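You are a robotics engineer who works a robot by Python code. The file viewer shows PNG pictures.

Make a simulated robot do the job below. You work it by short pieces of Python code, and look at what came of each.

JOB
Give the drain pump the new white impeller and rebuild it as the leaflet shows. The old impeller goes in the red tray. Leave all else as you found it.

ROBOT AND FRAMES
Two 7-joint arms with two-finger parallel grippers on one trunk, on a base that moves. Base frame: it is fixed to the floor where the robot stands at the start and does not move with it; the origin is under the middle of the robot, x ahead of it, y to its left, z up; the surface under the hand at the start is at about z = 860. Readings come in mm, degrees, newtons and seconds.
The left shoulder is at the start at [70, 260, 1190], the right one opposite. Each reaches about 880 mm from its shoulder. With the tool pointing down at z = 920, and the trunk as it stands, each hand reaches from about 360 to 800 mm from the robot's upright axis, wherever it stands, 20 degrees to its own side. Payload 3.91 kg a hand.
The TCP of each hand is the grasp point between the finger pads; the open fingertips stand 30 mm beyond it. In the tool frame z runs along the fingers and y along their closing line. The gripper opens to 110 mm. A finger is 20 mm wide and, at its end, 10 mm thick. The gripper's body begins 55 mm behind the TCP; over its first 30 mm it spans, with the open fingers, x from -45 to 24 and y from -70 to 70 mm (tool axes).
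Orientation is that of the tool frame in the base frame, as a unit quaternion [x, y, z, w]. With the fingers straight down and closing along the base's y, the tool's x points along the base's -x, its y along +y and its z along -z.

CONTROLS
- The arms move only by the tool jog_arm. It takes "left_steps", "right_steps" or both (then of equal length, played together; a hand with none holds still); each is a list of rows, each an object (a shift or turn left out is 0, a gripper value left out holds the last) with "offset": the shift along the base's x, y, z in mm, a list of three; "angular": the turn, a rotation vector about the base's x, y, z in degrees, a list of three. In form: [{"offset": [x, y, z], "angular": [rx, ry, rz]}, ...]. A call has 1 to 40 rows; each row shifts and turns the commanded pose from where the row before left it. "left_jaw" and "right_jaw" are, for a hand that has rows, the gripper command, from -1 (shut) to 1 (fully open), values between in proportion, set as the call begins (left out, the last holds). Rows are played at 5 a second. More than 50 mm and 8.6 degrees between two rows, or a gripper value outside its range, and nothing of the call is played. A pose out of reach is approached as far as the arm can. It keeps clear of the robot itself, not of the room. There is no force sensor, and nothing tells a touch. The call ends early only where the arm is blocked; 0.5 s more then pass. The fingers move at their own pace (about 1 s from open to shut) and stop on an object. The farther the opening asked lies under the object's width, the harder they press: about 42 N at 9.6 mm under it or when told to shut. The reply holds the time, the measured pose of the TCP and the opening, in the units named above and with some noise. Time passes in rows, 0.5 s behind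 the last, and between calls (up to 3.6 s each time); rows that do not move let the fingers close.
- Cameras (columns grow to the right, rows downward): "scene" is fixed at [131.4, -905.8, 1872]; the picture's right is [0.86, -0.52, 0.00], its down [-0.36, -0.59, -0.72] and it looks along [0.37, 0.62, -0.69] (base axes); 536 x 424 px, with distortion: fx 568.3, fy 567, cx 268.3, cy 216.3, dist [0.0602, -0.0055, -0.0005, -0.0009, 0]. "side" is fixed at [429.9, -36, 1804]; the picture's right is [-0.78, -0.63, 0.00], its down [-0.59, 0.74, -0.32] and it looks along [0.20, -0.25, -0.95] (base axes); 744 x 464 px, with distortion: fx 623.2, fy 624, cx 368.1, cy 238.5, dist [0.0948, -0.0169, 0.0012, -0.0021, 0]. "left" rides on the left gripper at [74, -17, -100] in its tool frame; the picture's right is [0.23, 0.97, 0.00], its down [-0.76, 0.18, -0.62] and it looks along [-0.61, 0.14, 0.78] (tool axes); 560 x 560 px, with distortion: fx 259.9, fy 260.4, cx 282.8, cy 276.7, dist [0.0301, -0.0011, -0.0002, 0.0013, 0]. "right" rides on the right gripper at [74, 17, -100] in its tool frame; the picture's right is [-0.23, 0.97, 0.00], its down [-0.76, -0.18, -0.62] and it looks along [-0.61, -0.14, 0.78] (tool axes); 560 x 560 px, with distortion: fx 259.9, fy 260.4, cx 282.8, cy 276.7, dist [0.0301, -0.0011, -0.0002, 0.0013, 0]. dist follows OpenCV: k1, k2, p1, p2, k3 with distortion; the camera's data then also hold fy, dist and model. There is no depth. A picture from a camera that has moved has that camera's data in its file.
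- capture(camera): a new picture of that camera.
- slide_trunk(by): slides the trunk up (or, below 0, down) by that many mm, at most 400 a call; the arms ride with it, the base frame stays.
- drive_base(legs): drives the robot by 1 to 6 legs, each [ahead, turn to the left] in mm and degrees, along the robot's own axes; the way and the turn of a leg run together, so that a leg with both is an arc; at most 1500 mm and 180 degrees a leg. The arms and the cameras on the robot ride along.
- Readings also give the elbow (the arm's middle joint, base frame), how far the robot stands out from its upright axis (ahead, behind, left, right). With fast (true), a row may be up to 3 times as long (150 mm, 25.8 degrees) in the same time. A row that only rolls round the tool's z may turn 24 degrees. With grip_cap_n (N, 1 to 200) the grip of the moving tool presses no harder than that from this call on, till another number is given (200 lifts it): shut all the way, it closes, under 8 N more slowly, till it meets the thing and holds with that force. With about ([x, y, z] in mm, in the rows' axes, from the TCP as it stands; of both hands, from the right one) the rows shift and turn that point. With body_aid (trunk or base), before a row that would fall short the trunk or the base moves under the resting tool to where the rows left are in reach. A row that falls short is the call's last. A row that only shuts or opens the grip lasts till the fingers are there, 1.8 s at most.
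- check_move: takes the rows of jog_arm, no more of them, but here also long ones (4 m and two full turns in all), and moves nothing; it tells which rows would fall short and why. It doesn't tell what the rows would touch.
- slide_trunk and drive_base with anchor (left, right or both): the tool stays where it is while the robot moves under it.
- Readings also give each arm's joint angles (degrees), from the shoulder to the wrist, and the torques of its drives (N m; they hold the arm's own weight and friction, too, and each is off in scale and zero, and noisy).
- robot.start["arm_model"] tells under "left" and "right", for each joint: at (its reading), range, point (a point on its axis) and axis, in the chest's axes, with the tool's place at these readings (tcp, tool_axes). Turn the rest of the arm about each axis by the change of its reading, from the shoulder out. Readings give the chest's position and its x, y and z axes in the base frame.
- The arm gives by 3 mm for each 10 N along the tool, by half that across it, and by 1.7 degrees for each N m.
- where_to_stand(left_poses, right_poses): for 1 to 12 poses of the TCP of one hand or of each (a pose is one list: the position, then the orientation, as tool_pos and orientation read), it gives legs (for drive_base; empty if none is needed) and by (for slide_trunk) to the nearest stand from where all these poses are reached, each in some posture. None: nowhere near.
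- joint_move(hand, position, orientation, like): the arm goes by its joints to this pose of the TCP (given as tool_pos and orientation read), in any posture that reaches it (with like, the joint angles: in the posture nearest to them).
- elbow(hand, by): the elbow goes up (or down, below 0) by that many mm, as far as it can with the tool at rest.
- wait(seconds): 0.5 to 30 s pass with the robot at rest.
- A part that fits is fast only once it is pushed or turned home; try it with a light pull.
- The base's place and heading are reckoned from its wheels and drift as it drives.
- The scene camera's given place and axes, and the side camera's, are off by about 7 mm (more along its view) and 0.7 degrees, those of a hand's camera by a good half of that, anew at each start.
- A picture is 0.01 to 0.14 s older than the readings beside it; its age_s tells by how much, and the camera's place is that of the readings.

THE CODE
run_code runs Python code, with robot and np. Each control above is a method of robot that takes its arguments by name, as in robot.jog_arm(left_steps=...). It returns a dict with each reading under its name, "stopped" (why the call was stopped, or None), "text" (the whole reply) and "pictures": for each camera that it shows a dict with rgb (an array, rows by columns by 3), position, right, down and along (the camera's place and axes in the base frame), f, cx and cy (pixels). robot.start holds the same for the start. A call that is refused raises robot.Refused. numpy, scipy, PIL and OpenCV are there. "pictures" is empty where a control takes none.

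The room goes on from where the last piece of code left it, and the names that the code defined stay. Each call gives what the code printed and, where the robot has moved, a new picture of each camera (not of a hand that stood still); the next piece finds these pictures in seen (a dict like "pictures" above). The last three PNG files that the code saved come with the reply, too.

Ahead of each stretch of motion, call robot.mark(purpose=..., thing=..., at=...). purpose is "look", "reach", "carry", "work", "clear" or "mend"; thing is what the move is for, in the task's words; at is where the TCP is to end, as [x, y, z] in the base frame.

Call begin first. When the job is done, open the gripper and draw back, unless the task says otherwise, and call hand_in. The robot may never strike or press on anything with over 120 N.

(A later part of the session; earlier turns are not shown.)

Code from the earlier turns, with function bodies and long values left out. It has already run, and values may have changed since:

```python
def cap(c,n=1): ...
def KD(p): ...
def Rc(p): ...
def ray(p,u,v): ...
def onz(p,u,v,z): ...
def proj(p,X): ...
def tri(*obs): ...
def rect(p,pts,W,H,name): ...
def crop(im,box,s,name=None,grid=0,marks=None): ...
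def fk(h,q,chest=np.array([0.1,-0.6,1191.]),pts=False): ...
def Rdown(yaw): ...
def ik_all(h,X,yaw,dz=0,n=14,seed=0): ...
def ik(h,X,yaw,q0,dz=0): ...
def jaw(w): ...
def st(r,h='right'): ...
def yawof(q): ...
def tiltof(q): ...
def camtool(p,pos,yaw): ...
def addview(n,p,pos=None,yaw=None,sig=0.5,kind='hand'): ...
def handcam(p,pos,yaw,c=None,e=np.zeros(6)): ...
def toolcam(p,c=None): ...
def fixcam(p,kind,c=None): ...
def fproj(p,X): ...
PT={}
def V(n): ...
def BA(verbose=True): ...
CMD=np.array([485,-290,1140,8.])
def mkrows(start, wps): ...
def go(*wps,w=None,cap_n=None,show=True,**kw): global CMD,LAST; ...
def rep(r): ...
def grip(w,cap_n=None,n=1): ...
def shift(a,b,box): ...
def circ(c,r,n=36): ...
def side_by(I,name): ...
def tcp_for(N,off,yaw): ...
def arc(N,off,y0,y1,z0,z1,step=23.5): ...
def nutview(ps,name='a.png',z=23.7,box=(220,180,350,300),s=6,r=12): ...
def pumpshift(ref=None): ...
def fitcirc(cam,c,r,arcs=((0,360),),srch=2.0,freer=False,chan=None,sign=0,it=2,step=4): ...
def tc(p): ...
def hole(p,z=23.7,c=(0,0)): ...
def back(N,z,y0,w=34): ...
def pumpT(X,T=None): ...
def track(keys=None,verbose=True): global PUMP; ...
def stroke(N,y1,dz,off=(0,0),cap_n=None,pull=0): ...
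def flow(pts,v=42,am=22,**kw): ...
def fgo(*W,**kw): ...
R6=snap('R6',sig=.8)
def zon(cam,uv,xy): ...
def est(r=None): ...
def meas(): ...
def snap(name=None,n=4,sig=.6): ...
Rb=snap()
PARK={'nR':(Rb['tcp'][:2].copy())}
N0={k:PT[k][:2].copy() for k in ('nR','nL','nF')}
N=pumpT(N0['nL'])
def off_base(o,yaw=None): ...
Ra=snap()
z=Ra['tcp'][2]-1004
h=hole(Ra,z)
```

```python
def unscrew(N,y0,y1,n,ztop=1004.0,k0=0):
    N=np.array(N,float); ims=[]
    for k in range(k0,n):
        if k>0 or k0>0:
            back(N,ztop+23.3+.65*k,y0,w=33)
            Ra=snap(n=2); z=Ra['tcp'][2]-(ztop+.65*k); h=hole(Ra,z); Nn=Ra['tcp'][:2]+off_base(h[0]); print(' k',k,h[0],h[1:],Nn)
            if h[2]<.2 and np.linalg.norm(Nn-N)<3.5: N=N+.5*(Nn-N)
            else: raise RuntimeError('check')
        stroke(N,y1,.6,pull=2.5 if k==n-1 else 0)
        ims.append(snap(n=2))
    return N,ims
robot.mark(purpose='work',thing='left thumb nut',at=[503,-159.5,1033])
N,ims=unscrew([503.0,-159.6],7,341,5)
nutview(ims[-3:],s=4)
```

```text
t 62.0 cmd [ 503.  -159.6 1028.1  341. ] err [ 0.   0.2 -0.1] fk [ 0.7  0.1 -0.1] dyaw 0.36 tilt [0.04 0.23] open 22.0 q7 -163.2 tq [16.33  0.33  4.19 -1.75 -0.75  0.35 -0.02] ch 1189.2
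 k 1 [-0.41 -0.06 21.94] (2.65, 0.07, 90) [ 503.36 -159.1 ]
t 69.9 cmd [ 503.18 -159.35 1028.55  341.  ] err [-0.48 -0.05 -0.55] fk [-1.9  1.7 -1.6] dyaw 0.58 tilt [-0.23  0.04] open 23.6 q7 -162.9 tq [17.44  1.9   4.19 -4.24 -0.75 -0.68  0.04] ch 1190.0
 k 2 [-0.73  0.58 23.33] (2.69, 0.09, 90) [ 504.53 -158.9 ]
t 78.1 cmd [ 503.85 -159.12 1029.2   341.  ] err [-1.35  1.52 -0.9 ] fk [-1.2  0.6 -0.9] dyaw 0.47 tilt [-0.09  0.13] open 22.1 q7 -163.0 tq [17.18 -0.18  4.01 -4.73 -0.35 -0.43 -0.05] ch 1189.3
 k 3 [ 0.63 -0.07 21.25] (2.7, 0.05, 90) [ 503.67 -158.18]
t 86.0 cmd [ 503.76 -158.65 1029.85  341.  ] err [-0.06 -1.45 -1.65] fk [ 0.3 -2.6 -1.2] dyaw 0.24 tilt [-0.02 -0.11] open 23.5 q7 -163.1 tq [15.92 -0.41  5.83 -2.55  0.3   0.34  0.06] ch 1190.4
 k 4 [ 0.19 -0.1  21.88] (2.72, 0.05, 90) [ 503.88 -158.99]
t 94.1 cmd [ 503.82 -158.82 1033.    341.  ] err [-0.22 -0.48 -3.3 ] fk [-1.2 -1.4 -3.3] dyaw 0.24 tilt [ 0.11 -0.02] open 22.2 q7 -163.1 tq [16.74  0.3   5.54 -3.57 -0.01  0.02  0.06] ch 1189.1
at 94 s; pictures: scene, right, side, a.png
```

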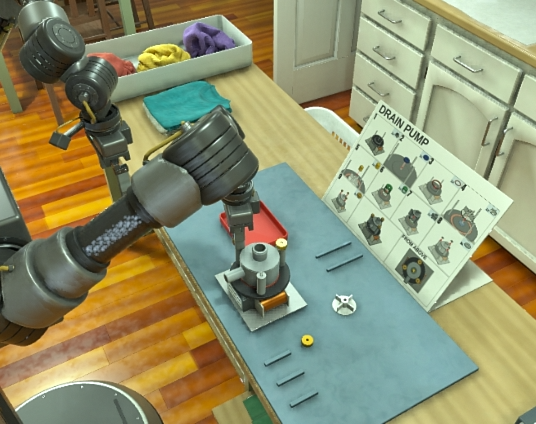

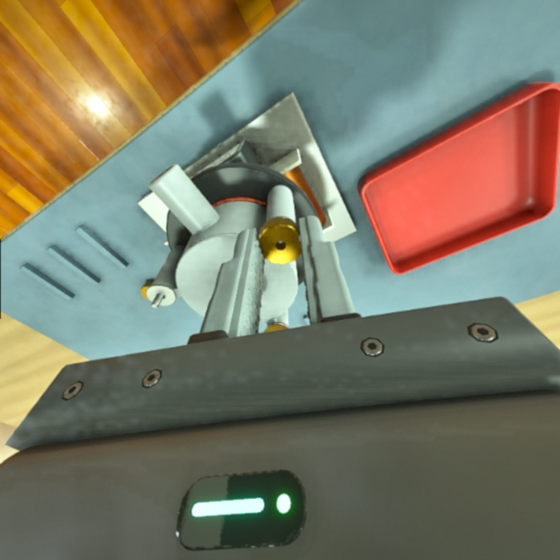

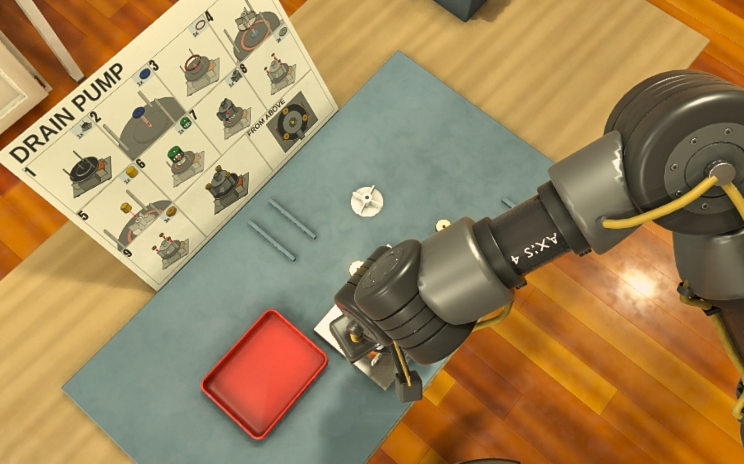

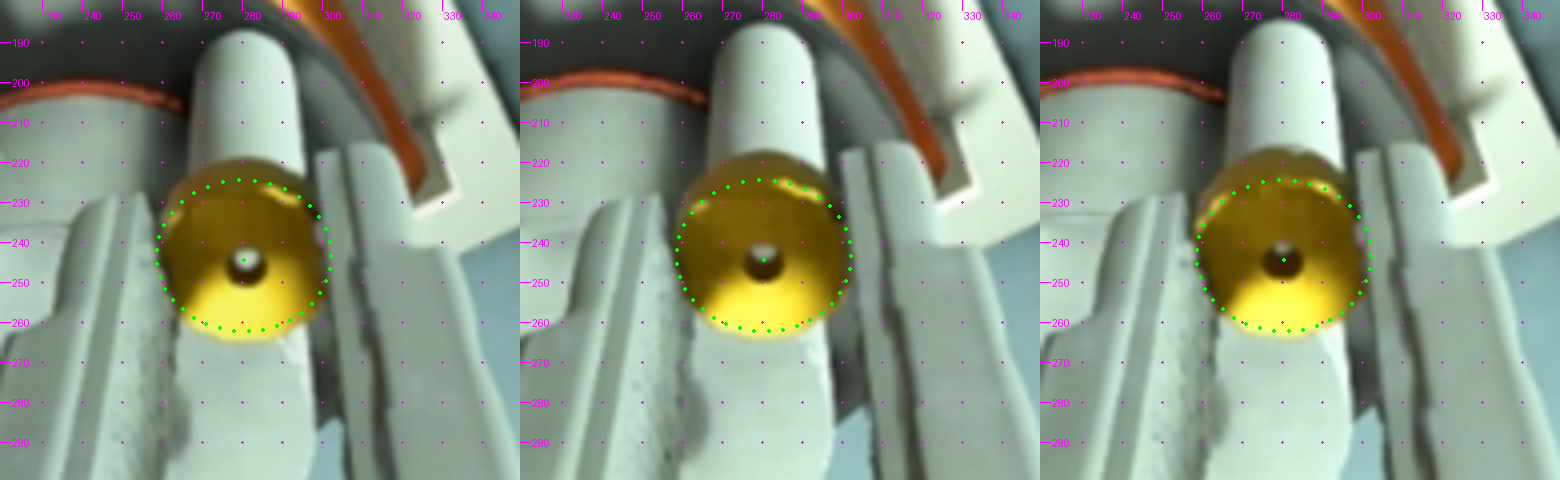

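```python
go((*N,1035.5,341)); print(est()); Rb=snap(); nutview([ims[-1],Rb]); print(shift(ims[-1],Rb,(150,160,240,300)),shift(ims[-1],Rb,(360,150,460,280)))
```

```text
t 94.5 cmd [ 503.82 -158.82 1035.5   341.  ] err [ 0.68 -0.18 -4.2 ] fk [-1.  -1.  -4.1] dyaw 0.11 tilt [ 0.21 -0.15] open 22.2 q7 -162.9 tq [16.66 -0.52  5.56 -3.23  0.43  0.08  0.07] ch 1189.1
[[ 0.68 -0.18 -4.2 ]
 [-1.   -0.97 -4.1 ]
 [ 1.11  0.45 -4.  ]]
[-0.02 -1.24] [-0.73 -0.66]
at 95 s; pictures: scene, side, a.png
```

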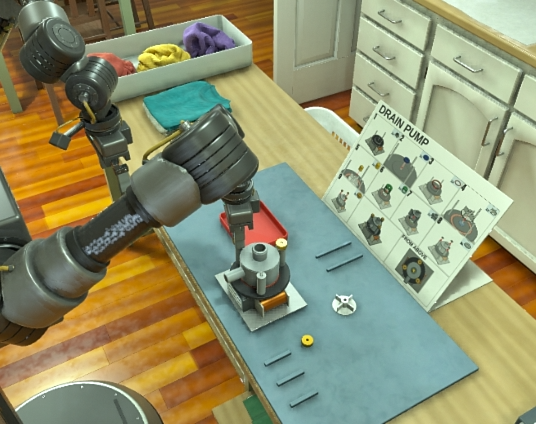

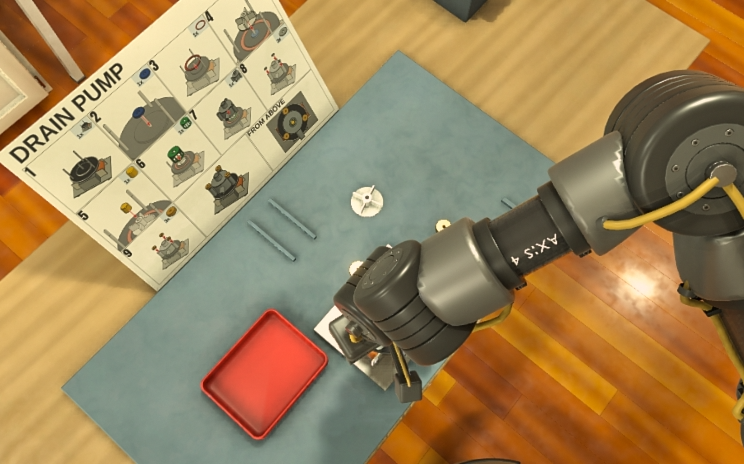

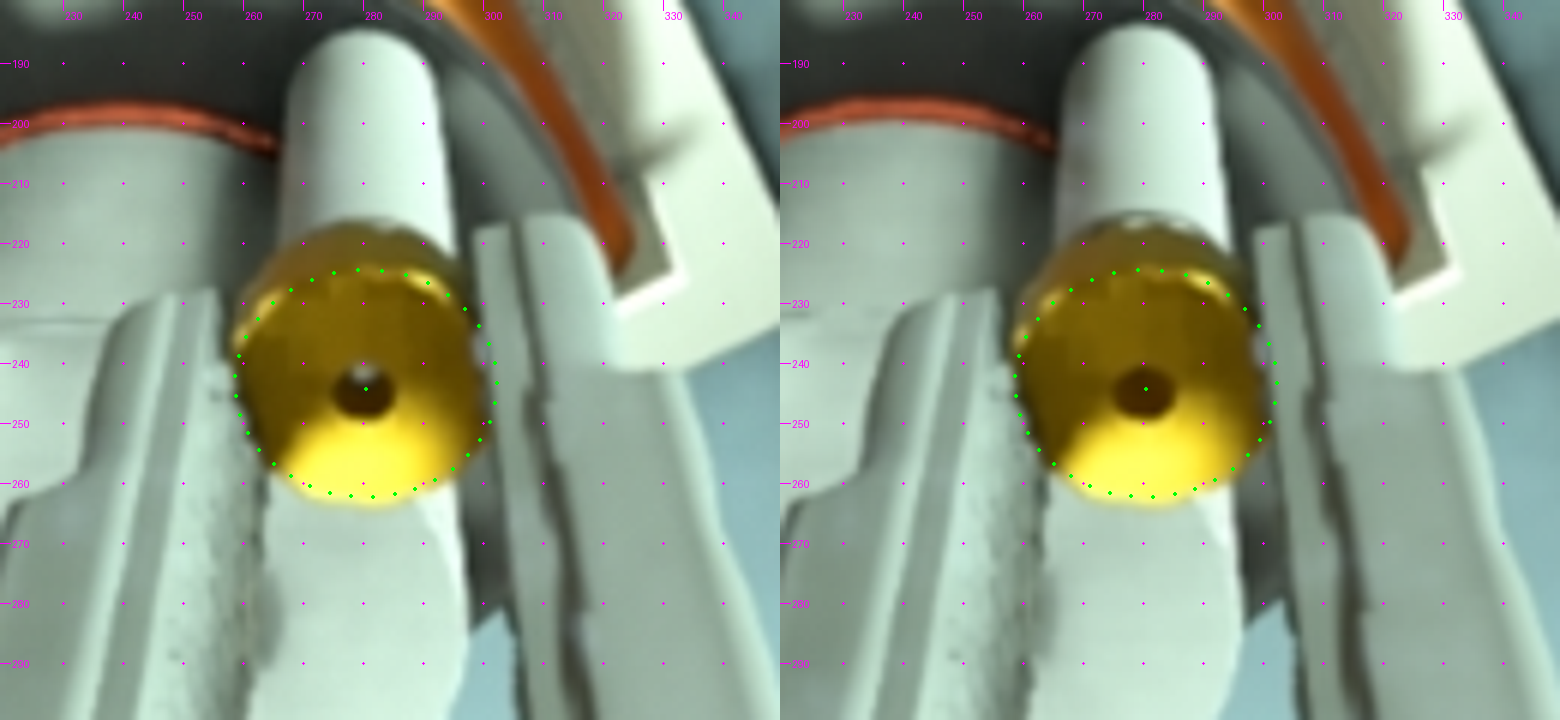

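```python
def mkrows(start,wps):
    rows=[]; cur=np.array(start,float); done=np.zeros(4); s0=cur.copy()
    for w in wps:
        tgt=np.array(w[:4],float); v=w[4] if len(w)>4 else 42
        d=tgt-cur; L=np.linalg.norm(d[:3]); pure=L<1e-6
        am=w[5] if len(w)>5 else (23.5 if pure else 8.4)
        n=max(1,int(np.ceil(max(L/v,abs(d[3])/am)-1e-9)))
        for i in range(1,n+1):
            e=np.round(cur+d*i/n-s0-done,1); done+=e
            rows.append({'offset':e[:3].tolist(),'angular':[0,0,float(e[3])]})
        cur=tgt
    return rows,s0+done
def sync(g=.6):
    e=est().mean(0); CMD[:3]+=g*e; print('sync',e); return e
CMD[2]-=3
robot.mark(purpose='carry',thing='left thumb nut, to the mat',at=[540,-425,908])
go((*N,1042,341,12),(*N,1058,341,20)); sync(.5)
Ra=snap(); nutview([Ra],box=(200,150,380,300))
fgo(*flow([(505,-200,1078,320),(525,-320,1070,255),(539,-415,1020,195),(540,-425,965,180),(540,-425,922,180)])); sync(.5)
```

```text
t 95.6 cmd [ 503.82 -158.82 1058.    341.  ] err [-1.52  1.92 -2.2 ] fk [-1.6  1.3 -0.5] dyaw 0.11 tilt [ 0.09 -0.13] open 22.2 q7 -163.5 tq [15.53  0.08  5.14 -3.82  0.06 -0.08  0.03] ch 1189.1
sync [-0.73  1.68 -0.94]
t 98.4 cmd [ 539.96 -424.98  922.03  180.  ] err [-0.26 -0.92  1.67] fk [-2.  -1.4  2.5] dyaw -0.11 tilt [0.   0.23] open 22.2 q7 -47.4 tq [16.93 -4.22  6.01 -1.92 -0.02 -0.06 -0.04] ch 1190.6
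sync [-0.7  -1.    2.31]
at 98 s; pictures: scene, right, side, a.png
```

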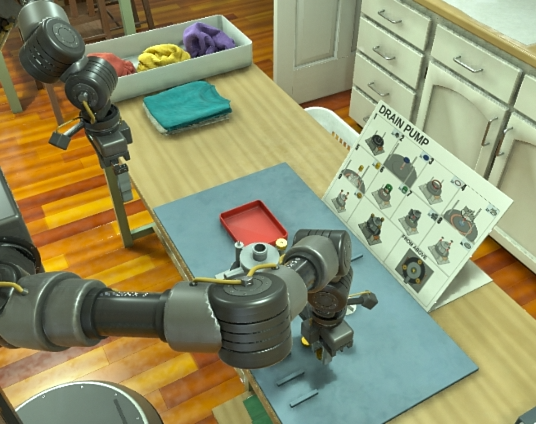

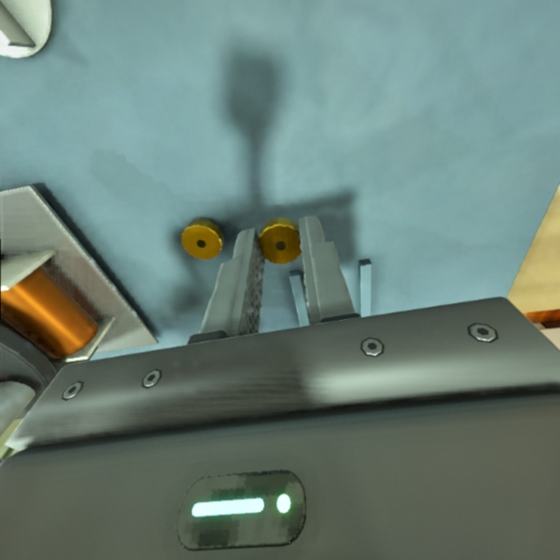

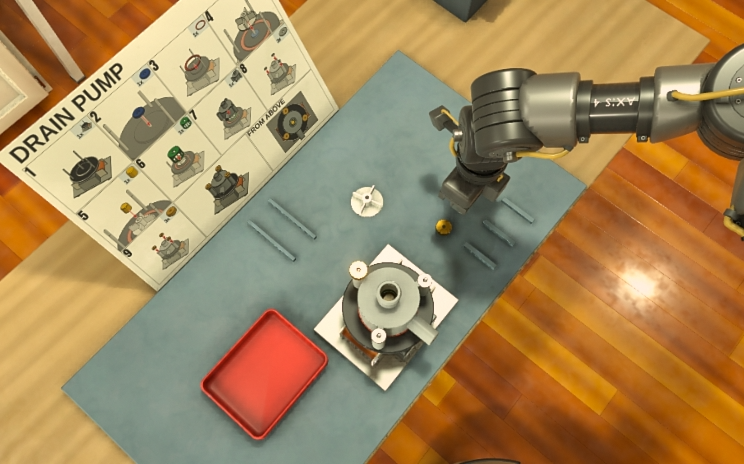

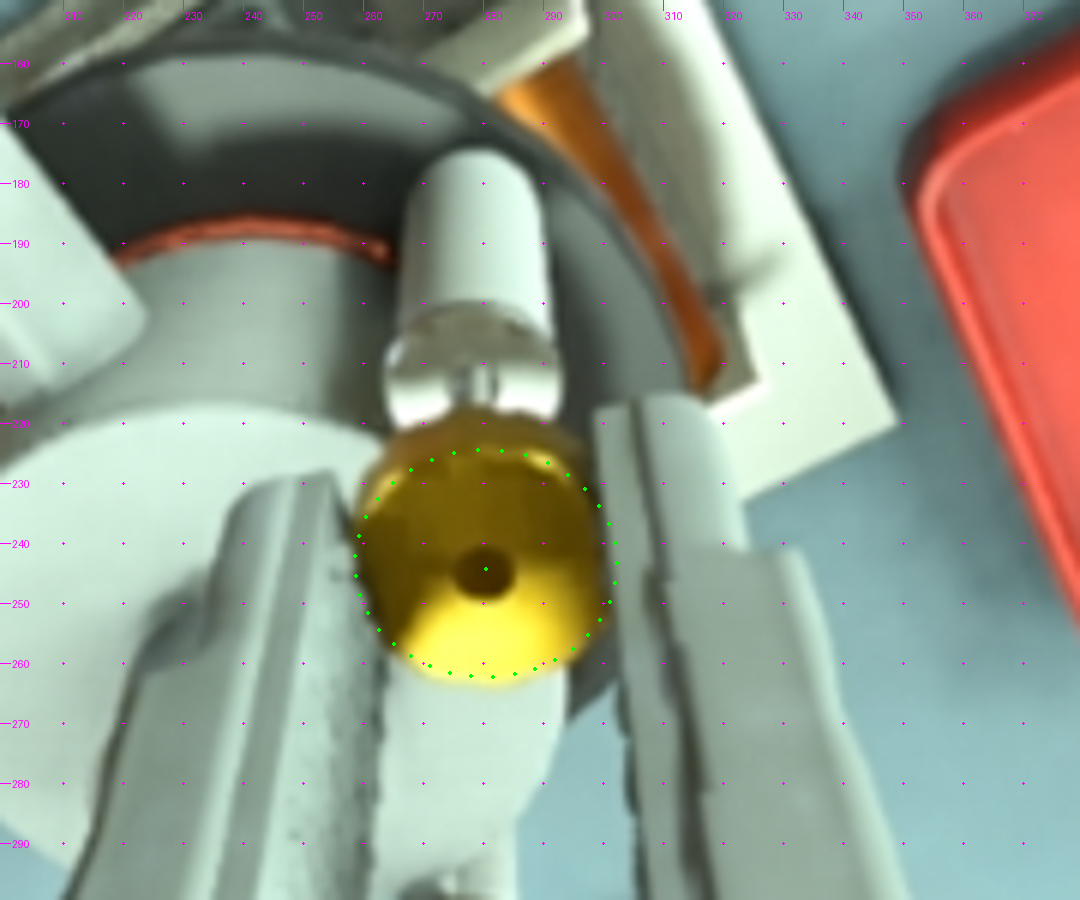

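```python
track(); 
go((540,-425,911,180,14),(540,-425,905.8,180,6)); print(est())
robot.mark(purpose='clear',thing='left thumb nut',at=[540,-425,945])
Ra=snap(n=2); grip(38); Rb=snap(n=2); print(hole(Ra),hole(Rb)); PARK['nL']=Rb['tcp'][:2].copy()
N=pumpT(N0['nF']); print(N)
robot.mark(purpose='reach',thing='far thumb nut',at=[*N,1028])
fgo(*flow([(540,-425,950,178),(552,-395,1035,135),(572,-290,1080,50),(N[0],N[1]-3,1070,-5),(N[0],N[1],1045,-8)]))
Ra=snap(); z=Ra['tcp'][2]-1004; h=hole(Ra,z); print(Ra['tcp'],h,Ra['tcp'][:2]+off_base(h[0])); nutview([Ra],z=z)
```

```text
pump [-0.18 -2.43  0.36] ['nF', 'pfl', 'pnl', 'pfr', 'pnr'] res 0.14
t 99.2 cmd [ 540.01 -424.98  905.78  180.  ] err [-0.51 -1.72  1.52] fk [ 0.4 -0.8  2.9] dyaw 0.00 tilt [0.   0.23] open 22.2 q7 -48.7 tq [17.11 -2.45  6.2  -1.05  0.08 -0.12  0.  ] ch 1191.1
[[-0.51 -1.72  1.52]
 [ 0.45 -0.78  2.92]
 [-0.01 -1.52  2.52]]
t 99.8 cmd [ 540.01 -424.98  905.78  180.  ] err [-0.61 -1.62  1.32] fk [-0.5 -1.2  1.7] dyaw 0.00 tilt [0.   0.23] open 38.1 q7 -48.6 tq [16.86 -2.88  6.34 -1.58  0.02 -0.11 -0.04] ch 1191.1
(array([-0.6 , -0.28, 23.7 ]), 2.91, 0.07, 90) (array([ 1.27,  0.05, 23.7 ]), 2.86, 0.06, 90)
[ 578.64 -210.44]
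t 102.7 cmd [ 578.61 -210.48 1044.98   -8.  ] err [-0.01 -1.12  0.32] fk [-0.4  0.4 -0.4] dyaw 0.09 tilt [-0.02 -0.23] open 38.1 q7 162.2 tq [18.27  0.05  4.86 -3.25  0.01 -0.03  0.12] ch 1189.2
[ 579.22 -210.84 1045.18] (array([ 0.09,  1.21, 41.18]), 2.45, 0.12, 90) [ 579.3  -209.63]
at 103 s; pictures: scene, right, side, a.png
```

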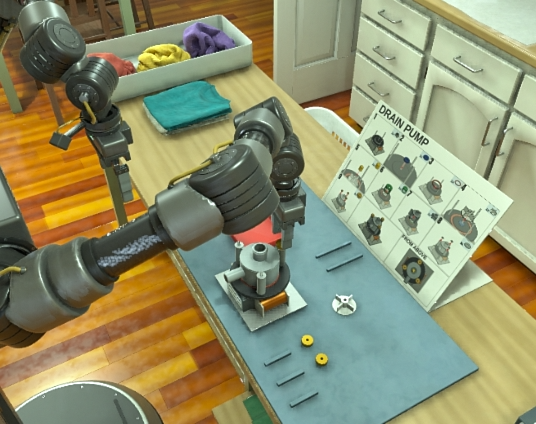

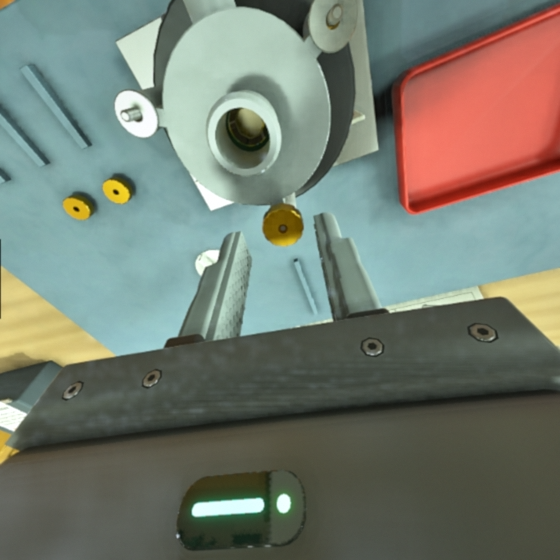

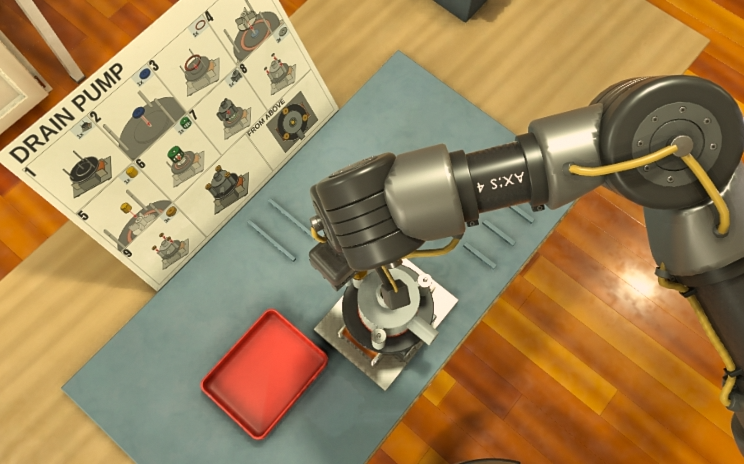

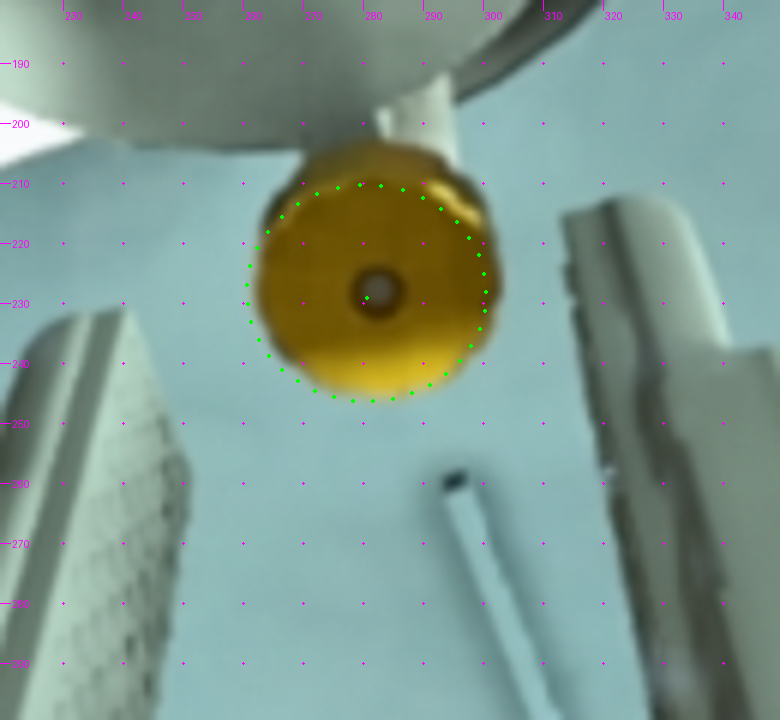

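```python
R7=Ra; addview('R7',cap('right',6),Ra['tcp'],Ra['yaw'],.6); R7=V('R7')
crop(R7,(100,75,180,155),12,'b.png',10); crop(R7,(290,0,370,70),12,'c.png',10)
N=np.array([579.0,-209.7])
go((*N,1035,-10,12),(*N,1027.3,-12,8))
Ra=snap(); z=Ra['tcp'][2]-1004; h=hole(Ra,z); print(Ra['tcp'],h,Ra['tcp'][:2]+off_base(h[0])); nutview([Ra],z=z)
```

```text
t 103.5 cmd [ 579.01 -209.68 1027.28  -12.  ] err [ 0.09  0.98 -0.98] fk [-0.1  1.4 -0.3] dyaw 0.18 tilt [-0.24 -0.09] open 38.1 q7 167.0 tq [19.02  0.06  6.19 -2.42  0.06 -0.15  0.06] ch 1189.5
[ 579.78 -208.62 1027.01] (array([ 0.39, -1.12, 23.01]), 2.46, 0.11, 90) [ 579.16 -209.64]
at 103 s; pictures: scene, right, side, b.png, c.png, a.png
```

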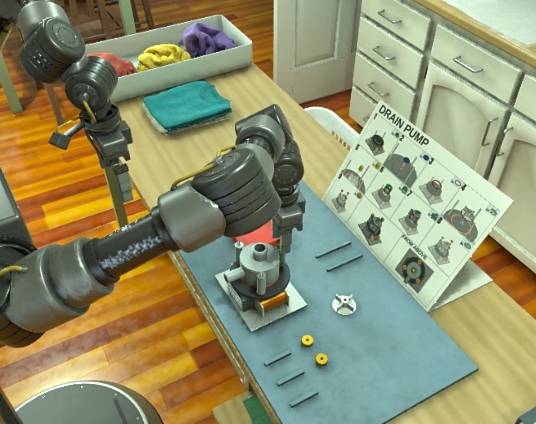

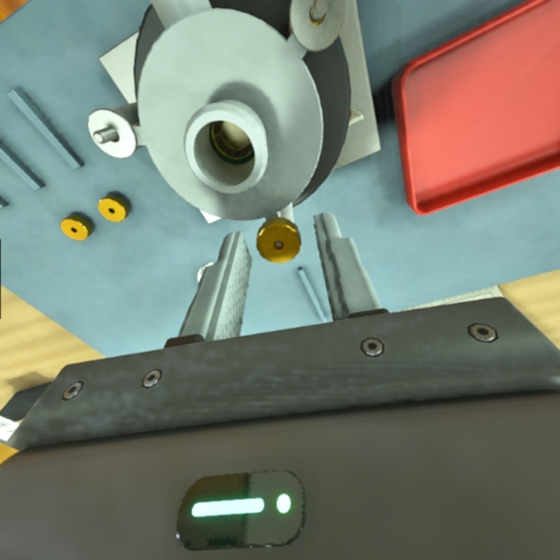

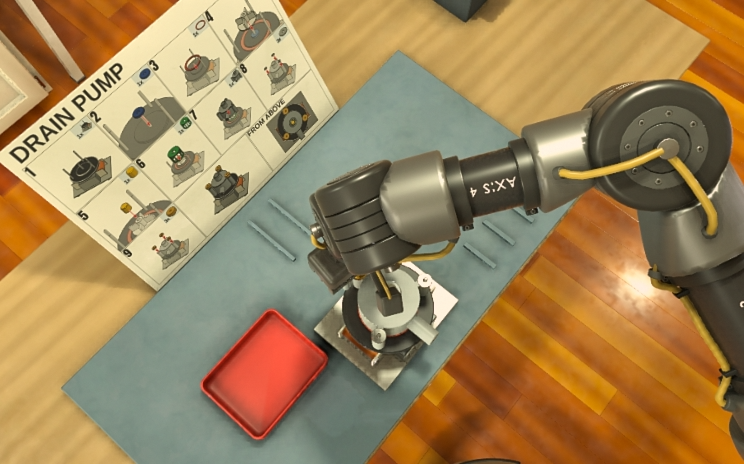

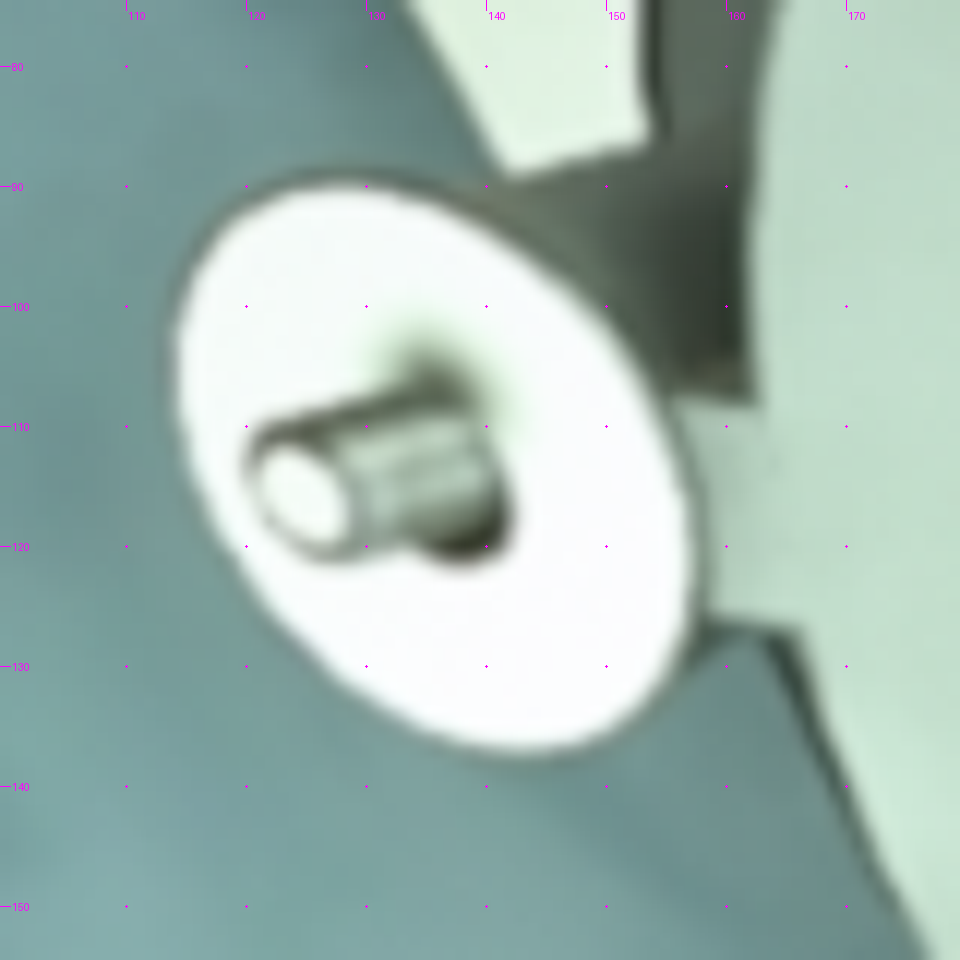

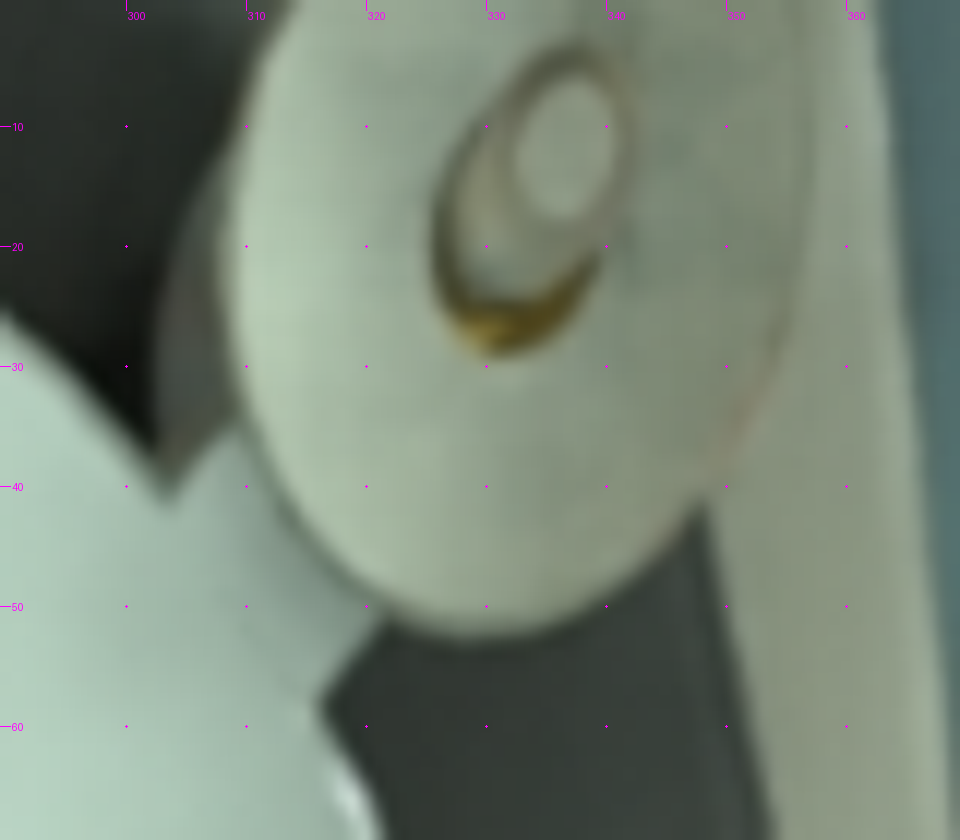

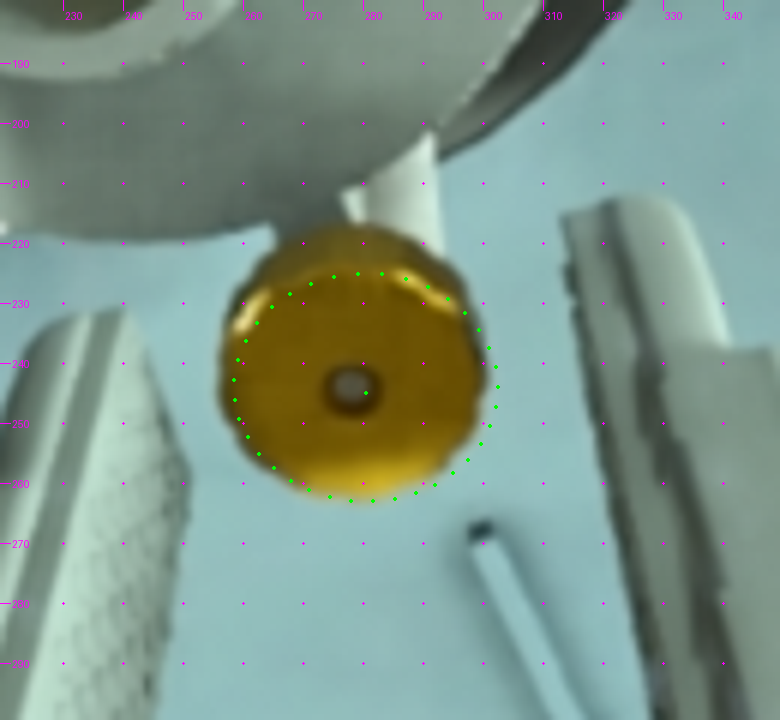

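```python
R8=Ra; addview('R8',cap('right',6),Ra['tcp'],Ra['yaw'],.6)
robot.mark(purpose='work',thing='far thumb nut',at=[579,-209.7,1033])
N,ims=unscrew([579.0,-209.8],-12,322,5)
print(est()); nutview(ims[-3:],s=4)
```

```text
t 107.6 cmd [ 579.01 -209.78 1027.88  322.  ] err [-0.61  0.18  0.92] fk [-0.2  0.2 -0. ] dyaw 0.19 tilt [0.04 0.11] open 23.3 q7 -161.8 tq [17.56 -0.86  5.07 -4.2   0.05  0.03  0.  ] ch 1188.9
 k 1 [ 1.32 -0.03 23.12] (2.62, 0.09, 90) [ 579.04 -209.19]
t 115.7 cmd [ 579.01 -209.48 1028.58  322.  ] err [ 0.99 -1.22  0.62] fk [-0.1 -1.9 -1.1] dyaw 0.08 tilt [ 0.22 -0.07] open 22.1 q7 -162.7 tq [18.74 -1.42  5.64 -3.49  0.41  0.12  0.1 ] ch 1188.0
 k 2 [ 0.56 -0.36 23.04] (2.67, 0.09, 90) [ 579.3  -209.57]
t 123.5 cmd [ 579.21 -209.58 1029.18  322.  ] err [-0.71 -1.02  0.02] fk [-0.7 -0.5 -1.6] dyaw 0.08 tilt [-0.04 -0.11] open 23.9 q7 -163.0 tq [18.7   0.04  4.72 -3.44 -0.22 -0.15  0.03] ch 1188.5
 k 3 [ 0.51 -0.4  23.1 ] (2.74, 0.04, 90) [ 579.64 -208.83]
t 131.8 cmd [ 579.41 -209.18 1029.88  322.  ] err [-0.61 -0.32 -0.48] fk [-0.6 -1.  -0.6] dyaw 0.30 tilt [-0.04 -0.11] open 22.3 q7 -163.1 tq [19.65 -0.61  5.37 -4.04  0.73 -0.37  0.  ] ch 1189.2
 k 4 [ 0.81 -0.02 23.81] (2.77, 0.08, 90) [ 579.7  -210.14]
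t 139.9 cmd [ 579.51 -209.68 1032.98  322.  ] err [ 0.39  0.38 -1.48] fk [ 1.   0.7 -1. ] dyaw 0.19 tilt [-0.22  0.07] open 23.8 q7 -163.4 tq [19.09 -0.71  5.2  -4.14 -0.04  0.02  0.13] ch 1189.8
[[ 0.39  0.38 -1.48]
 [ 0.97  0.68 -0.97]
 [ 1.24 -1.48  0.22]]
at 140 s; pictures: scene, right, side, a.png
```

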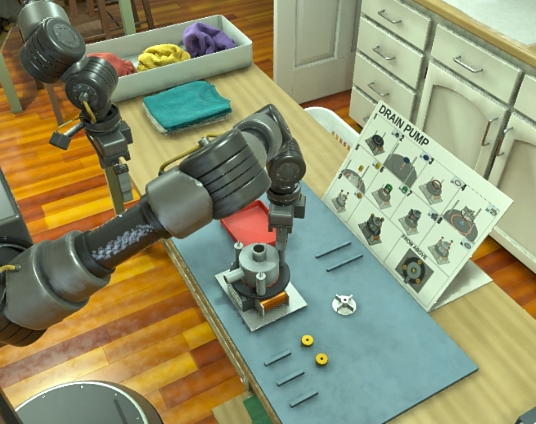

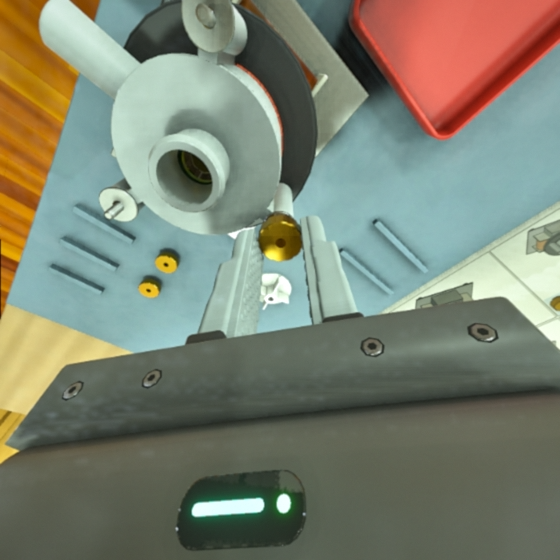

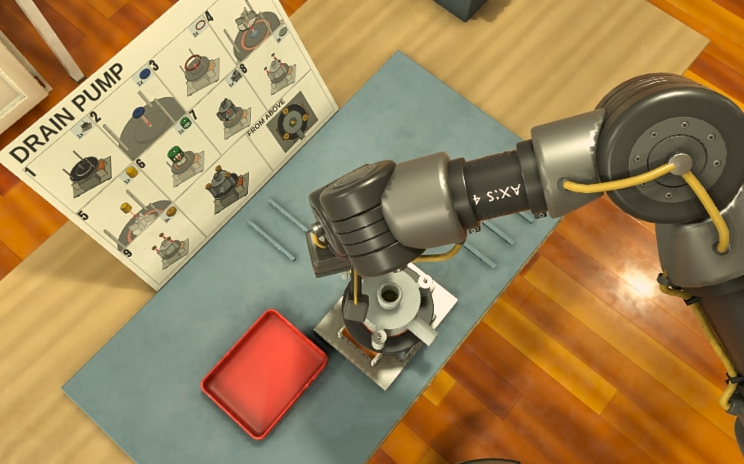

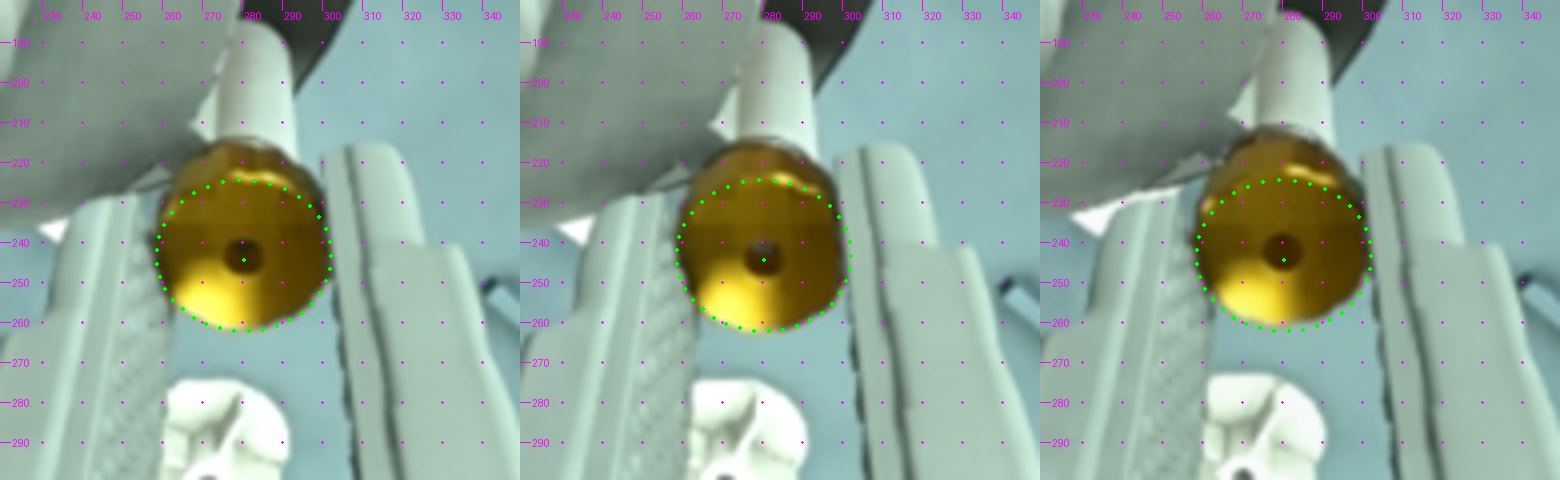

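```python
robot.mark(purpose='carry',thing='far thumb nut, to the mat',at=[540,-475,908])
go((*N,1037,322)); Rb=snap(n=2); s=shift(ims[-1],Rb,(140,120,240,220)); print(s,est().mean(0))
assert s[1]<-1.5 and LAST['right_joint torques'][0]<21
fgo((*N,1047,322,12),(*N,1062,322,20),*( lambda:None,)[:0])
Ra=snap(); nutview([Ra],box=(200,150,380,300))
fgo(*flow([(577,-250,1078,305),(560,-360,1065,250),(541,-465,1015,195),(540,-475,965,180),(540,-475,922,180)])); sync(.4)
go((540,-475,912,180,14),(540,-475,906.5,180,6)); print(est()); track()
```

```text
t 140.5 cmd [ 579.51 -209.68 1036.98  322.  ] err [-0.11  0.18 -0.58] fk [ 0.7  0.7 -1. ] dyaw 0.19 tilt [-0.11  0.04] open 23.8 q7 -163.3 tq [18.76 -0.91  5.05 -4.09 -0.1   0.04  0.01] ch 1189.9
[ 3.01 -0.45] [ 0.21 -0.15 -0.54]
Traceback (most recent call last):
  File "code39", line 4, in <module>
    assert s[1]<-1.5 and LAST['right_joint torques'][0]<21
           ^^^^^^^^^^^^^^^^^^^^^^^^^^^^^^^^^^^^^^^^^^^^^^^
AssertionError
at 141 s; pictures: scene, right, side
```

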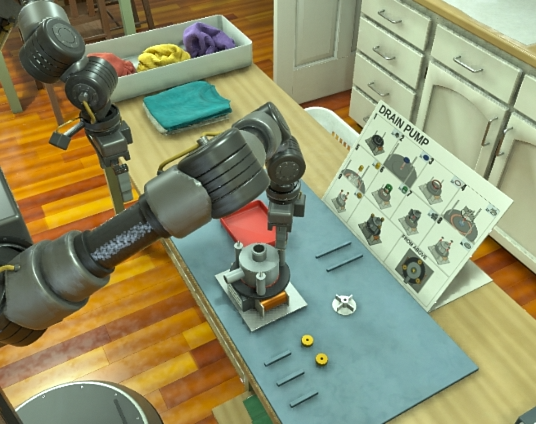

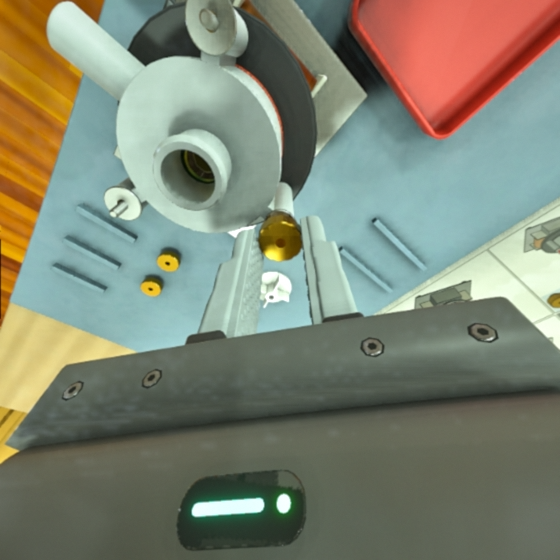

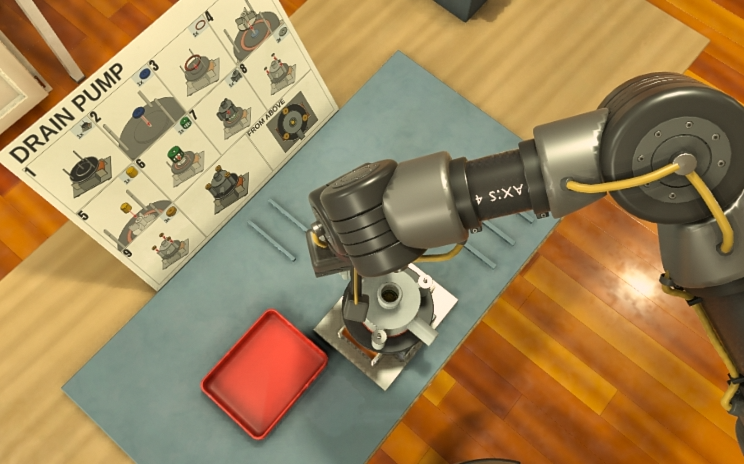

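```python
go((*N,1047,322,12),(*N,1062,322,20))
Ra=snap(); nutview([Ra],box=(200,150,380,300))
fgo(*flow([(577,-250,1078,305),(560,-360,1065,250),(541,-465,1015,195),(540,-475,965,180),(540,-475,922,180)])); sync(.4)
go((540,-475,912,180,14),(540,-475,906.5,180,6)); print(est()); track()
```

```text
t 141.3 cmd [ 579.51 -209.68 1061.98  322.  ] err [-0.91 -0.92 -1.08] fk [ 0.7  0.6 -2.3] dyaw 0.19 tilt [-0.07  0.15] open 23.8 q7 -164.6 tq [18.46 -0.35  4.97 -4.63 -0.05  0.    0.03] ch 1189.9
t 144.5 cmd [ 540.01 -474.98  921.98  180.  ] err [2.99 0.98 0.02] fk [3.1 0.4 0.7] dyaw 0.11 tilt [ 0.   -0.11] open 23.8 q7 -57.0 tq [17.65 -3.7   6.17 -2.09 -0.11 -0.05  0.07] ch 1191.3
sync [3.43 1.26 0.76]
t 145.4 cmd [ 539.98 -474.98  906.49  180.  ] err [ 0.92 -0.32 -0.19] fk [-0.3 -1.1  0.6] dyaw 0.11 tilt [ 0.   -0.11] open 23.8 q7 -56.9 tq [15.77 -3.34  5.74 -0.57  0.19 -0.11  0.13] ch 1191.4
[[ 0.92 -0.32 -0.19]
 [-0.28 -1.06  0.6 ]
 [ 0.52 -0.92  0.31]]
pump [ 0.08 -2.21  0.52] ['pfl', 'pnl', 'pfr', 'pnr'] res 0.12
at 145 s; pictures: scene, right, side, a.png
```

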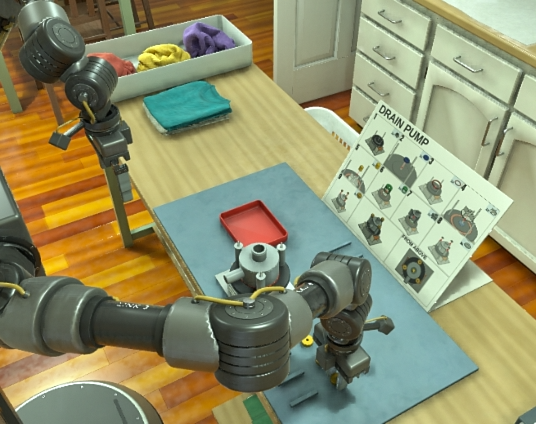

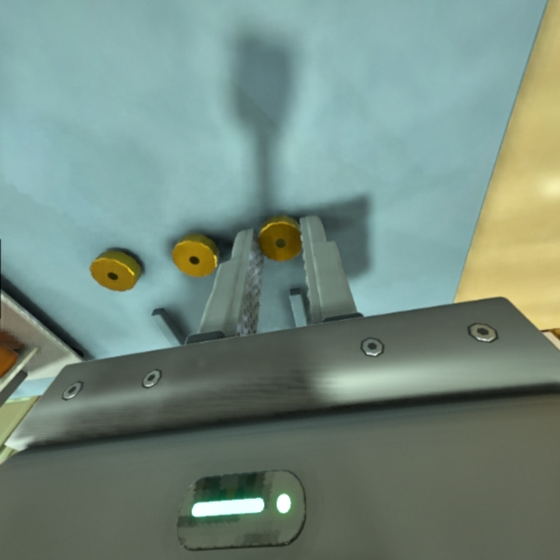

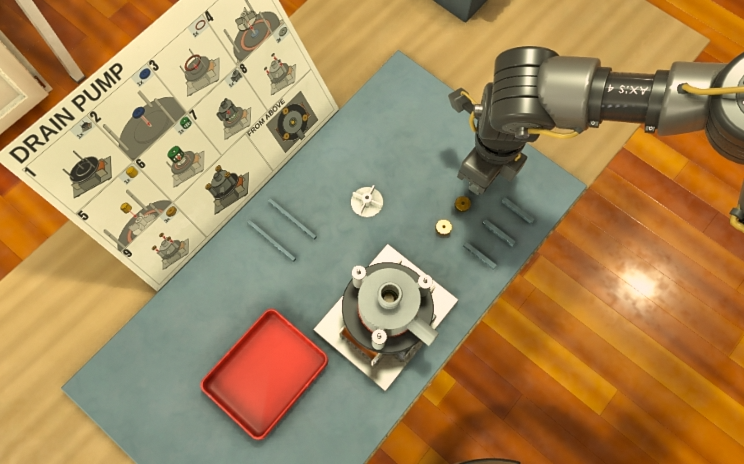

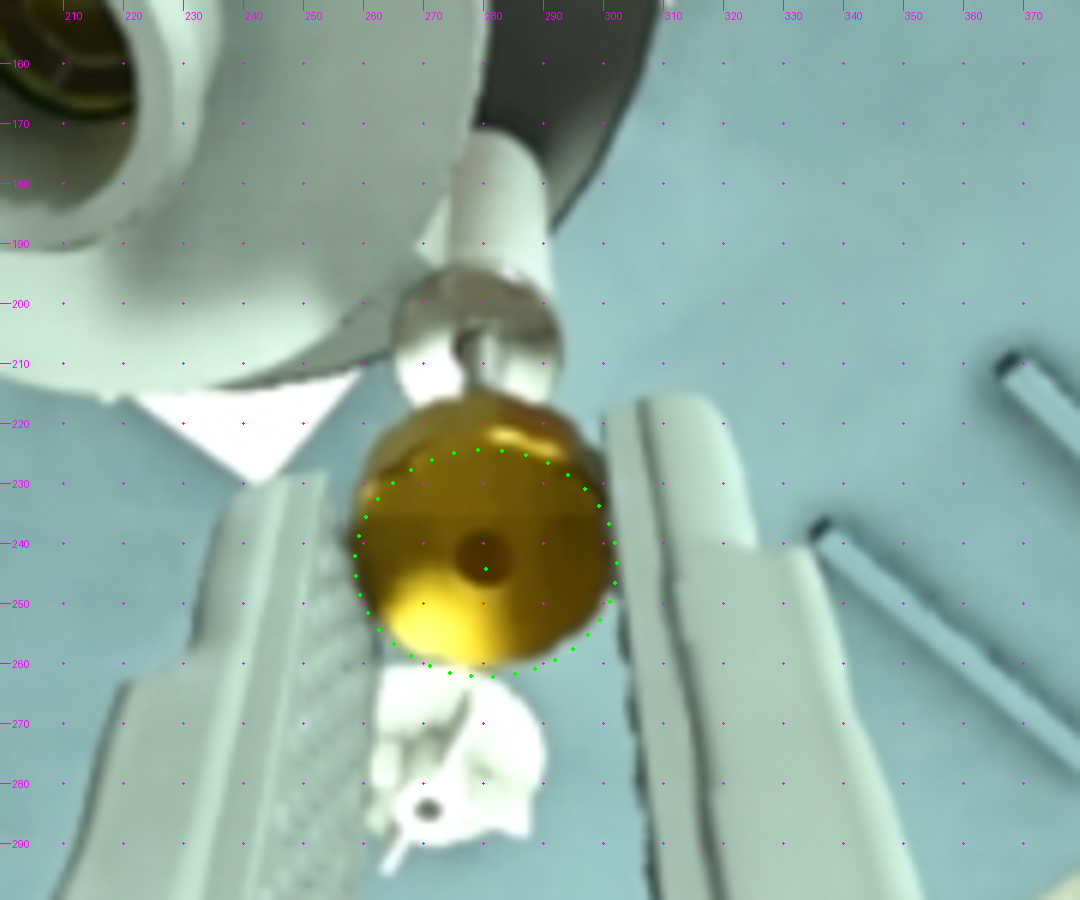

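```python
R7=V('R7');R8=V('R8')
SR=pumpT(N0['nR'],[-.18,-2.43,.36]); SL=pumpT(N0['nL'],[-.18,-2.43,.36]); print(SR,SL)
print('stud R top',zon(R7,(124.5,115.7),SR),'washer',zon(R7,(136.2,114.2),SR))
lum=lambda im:im.mean(2)
for z in (991,993,995):
    c=onz(R7,136,114,z); print(z,fitcirc(R7,c,9.8,freer=True,chan=lum,sign=-1,srch=2,it=3), 'hole',fitcirc(R7,c,2.8,((-30,60),),freer=False,srch=1))
for z in (1003,1004,1005): print(onz(R7,124.5,115.7,z),onz(R7,336.5,11.7,z))
HC=pumpT(PT['inl'],[-.18,-2.43,.36]); 
for z in (985,988,991,994):
    print(z,fitcirc(R7,[*HC,z],40,((-60,-20),(20,100),(200,225),(260,300)),freer=True,srch=3,it=3),fitcirc(R8,[*HC,z],40,((-60,-20),(20,100),(200,225),(260,300)),freer=True,srch=3,it=3),fitcirc(V('R1'),[*PT['inl'][:2],z],40,((20,100),(130,170),(190,230)),freer=True,srch=3,it=3))
crop(R8,(80,100,160,180),12,'a.png',10)
S3=cap('side',6); crop(S3,(330,250,450,360),9,'b.png',10)
crop(ims[-1],(90,170,160,240),12,'c.png',10)
```

```text
[ 500.21 -257.16] [ 502.87 -159.2 ]
stud R top (np.float64(1003.04), array([-0.28, -0.99])) washer (np.float64(991.35), array([-0.77, -2.69]))
991 (array([ 501.38, -257.96,  991.  ]), 9.75, 0.06, 90) hole (array([ 501.45, -257.91,  991.  ]), 2.8, 0.01, 23)
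993 (array([ 501.5 , -256.99,  993.  ]), 9.62, 0.06, 90) hole (array([ 501.52, -256.95,  993.  ]), 2.8, 0.01, 23)
995 (array([ 501.61, -256.02,  995.  ]), 9.5, 0.06, 90) hole (array([ 501.6, -256. ,  995. ]), 2.8, 0.01, 23)
[ 500.55 -257.34 1003.  ] [ 502.54 -158.6  1003.  ]
[ 500.62 -256.81 1004.  ] [ 502.59 -158.77 1004.  ]
[ 500.69 -256.29 1005.  ] [ 502.65 -158.95 1005.  ]
985 (array([ 525.81, -208.77,  985.  ]), 43.48, 0.08, 47) (array([ 526.35, -208.91,  985.  ]), 43.13, 0.1, 47) (array([ 526.28, -204.88,  985.  ]), 42.28, 0.09, 40)
988 (array([ 525.53, -208.3 ,  988.  ]), 42.67, 0.07, 47) (array([ 526.07, -208.26,  988.  ]), 42.23, 0.11, 47) (array([ 525.07, -205.86,  988.  ]), 41.89, 0.12, 40)
991 (array([ 525.24, -207.83,  991.  ]), 41.85, 0.06, 47) (array([ 525.78, -207.57,  991.  ]), 41.32, 0.11, 47) (array([ 523.71, -206.75,  991.  ]), 41.39, 0.12, 40)
994 (array([ 524.94, -207.35,  994.  ]), 41.04, 0.07, 47) (array([ 525.49, -206.88,  994.  ]), 40.4, 0.11, 47) (array([ 522.34, -207.67,  994.  ]), 40.9, 0.09, 40)
at 145 s; pictures: a.png, b.png, c.png
```

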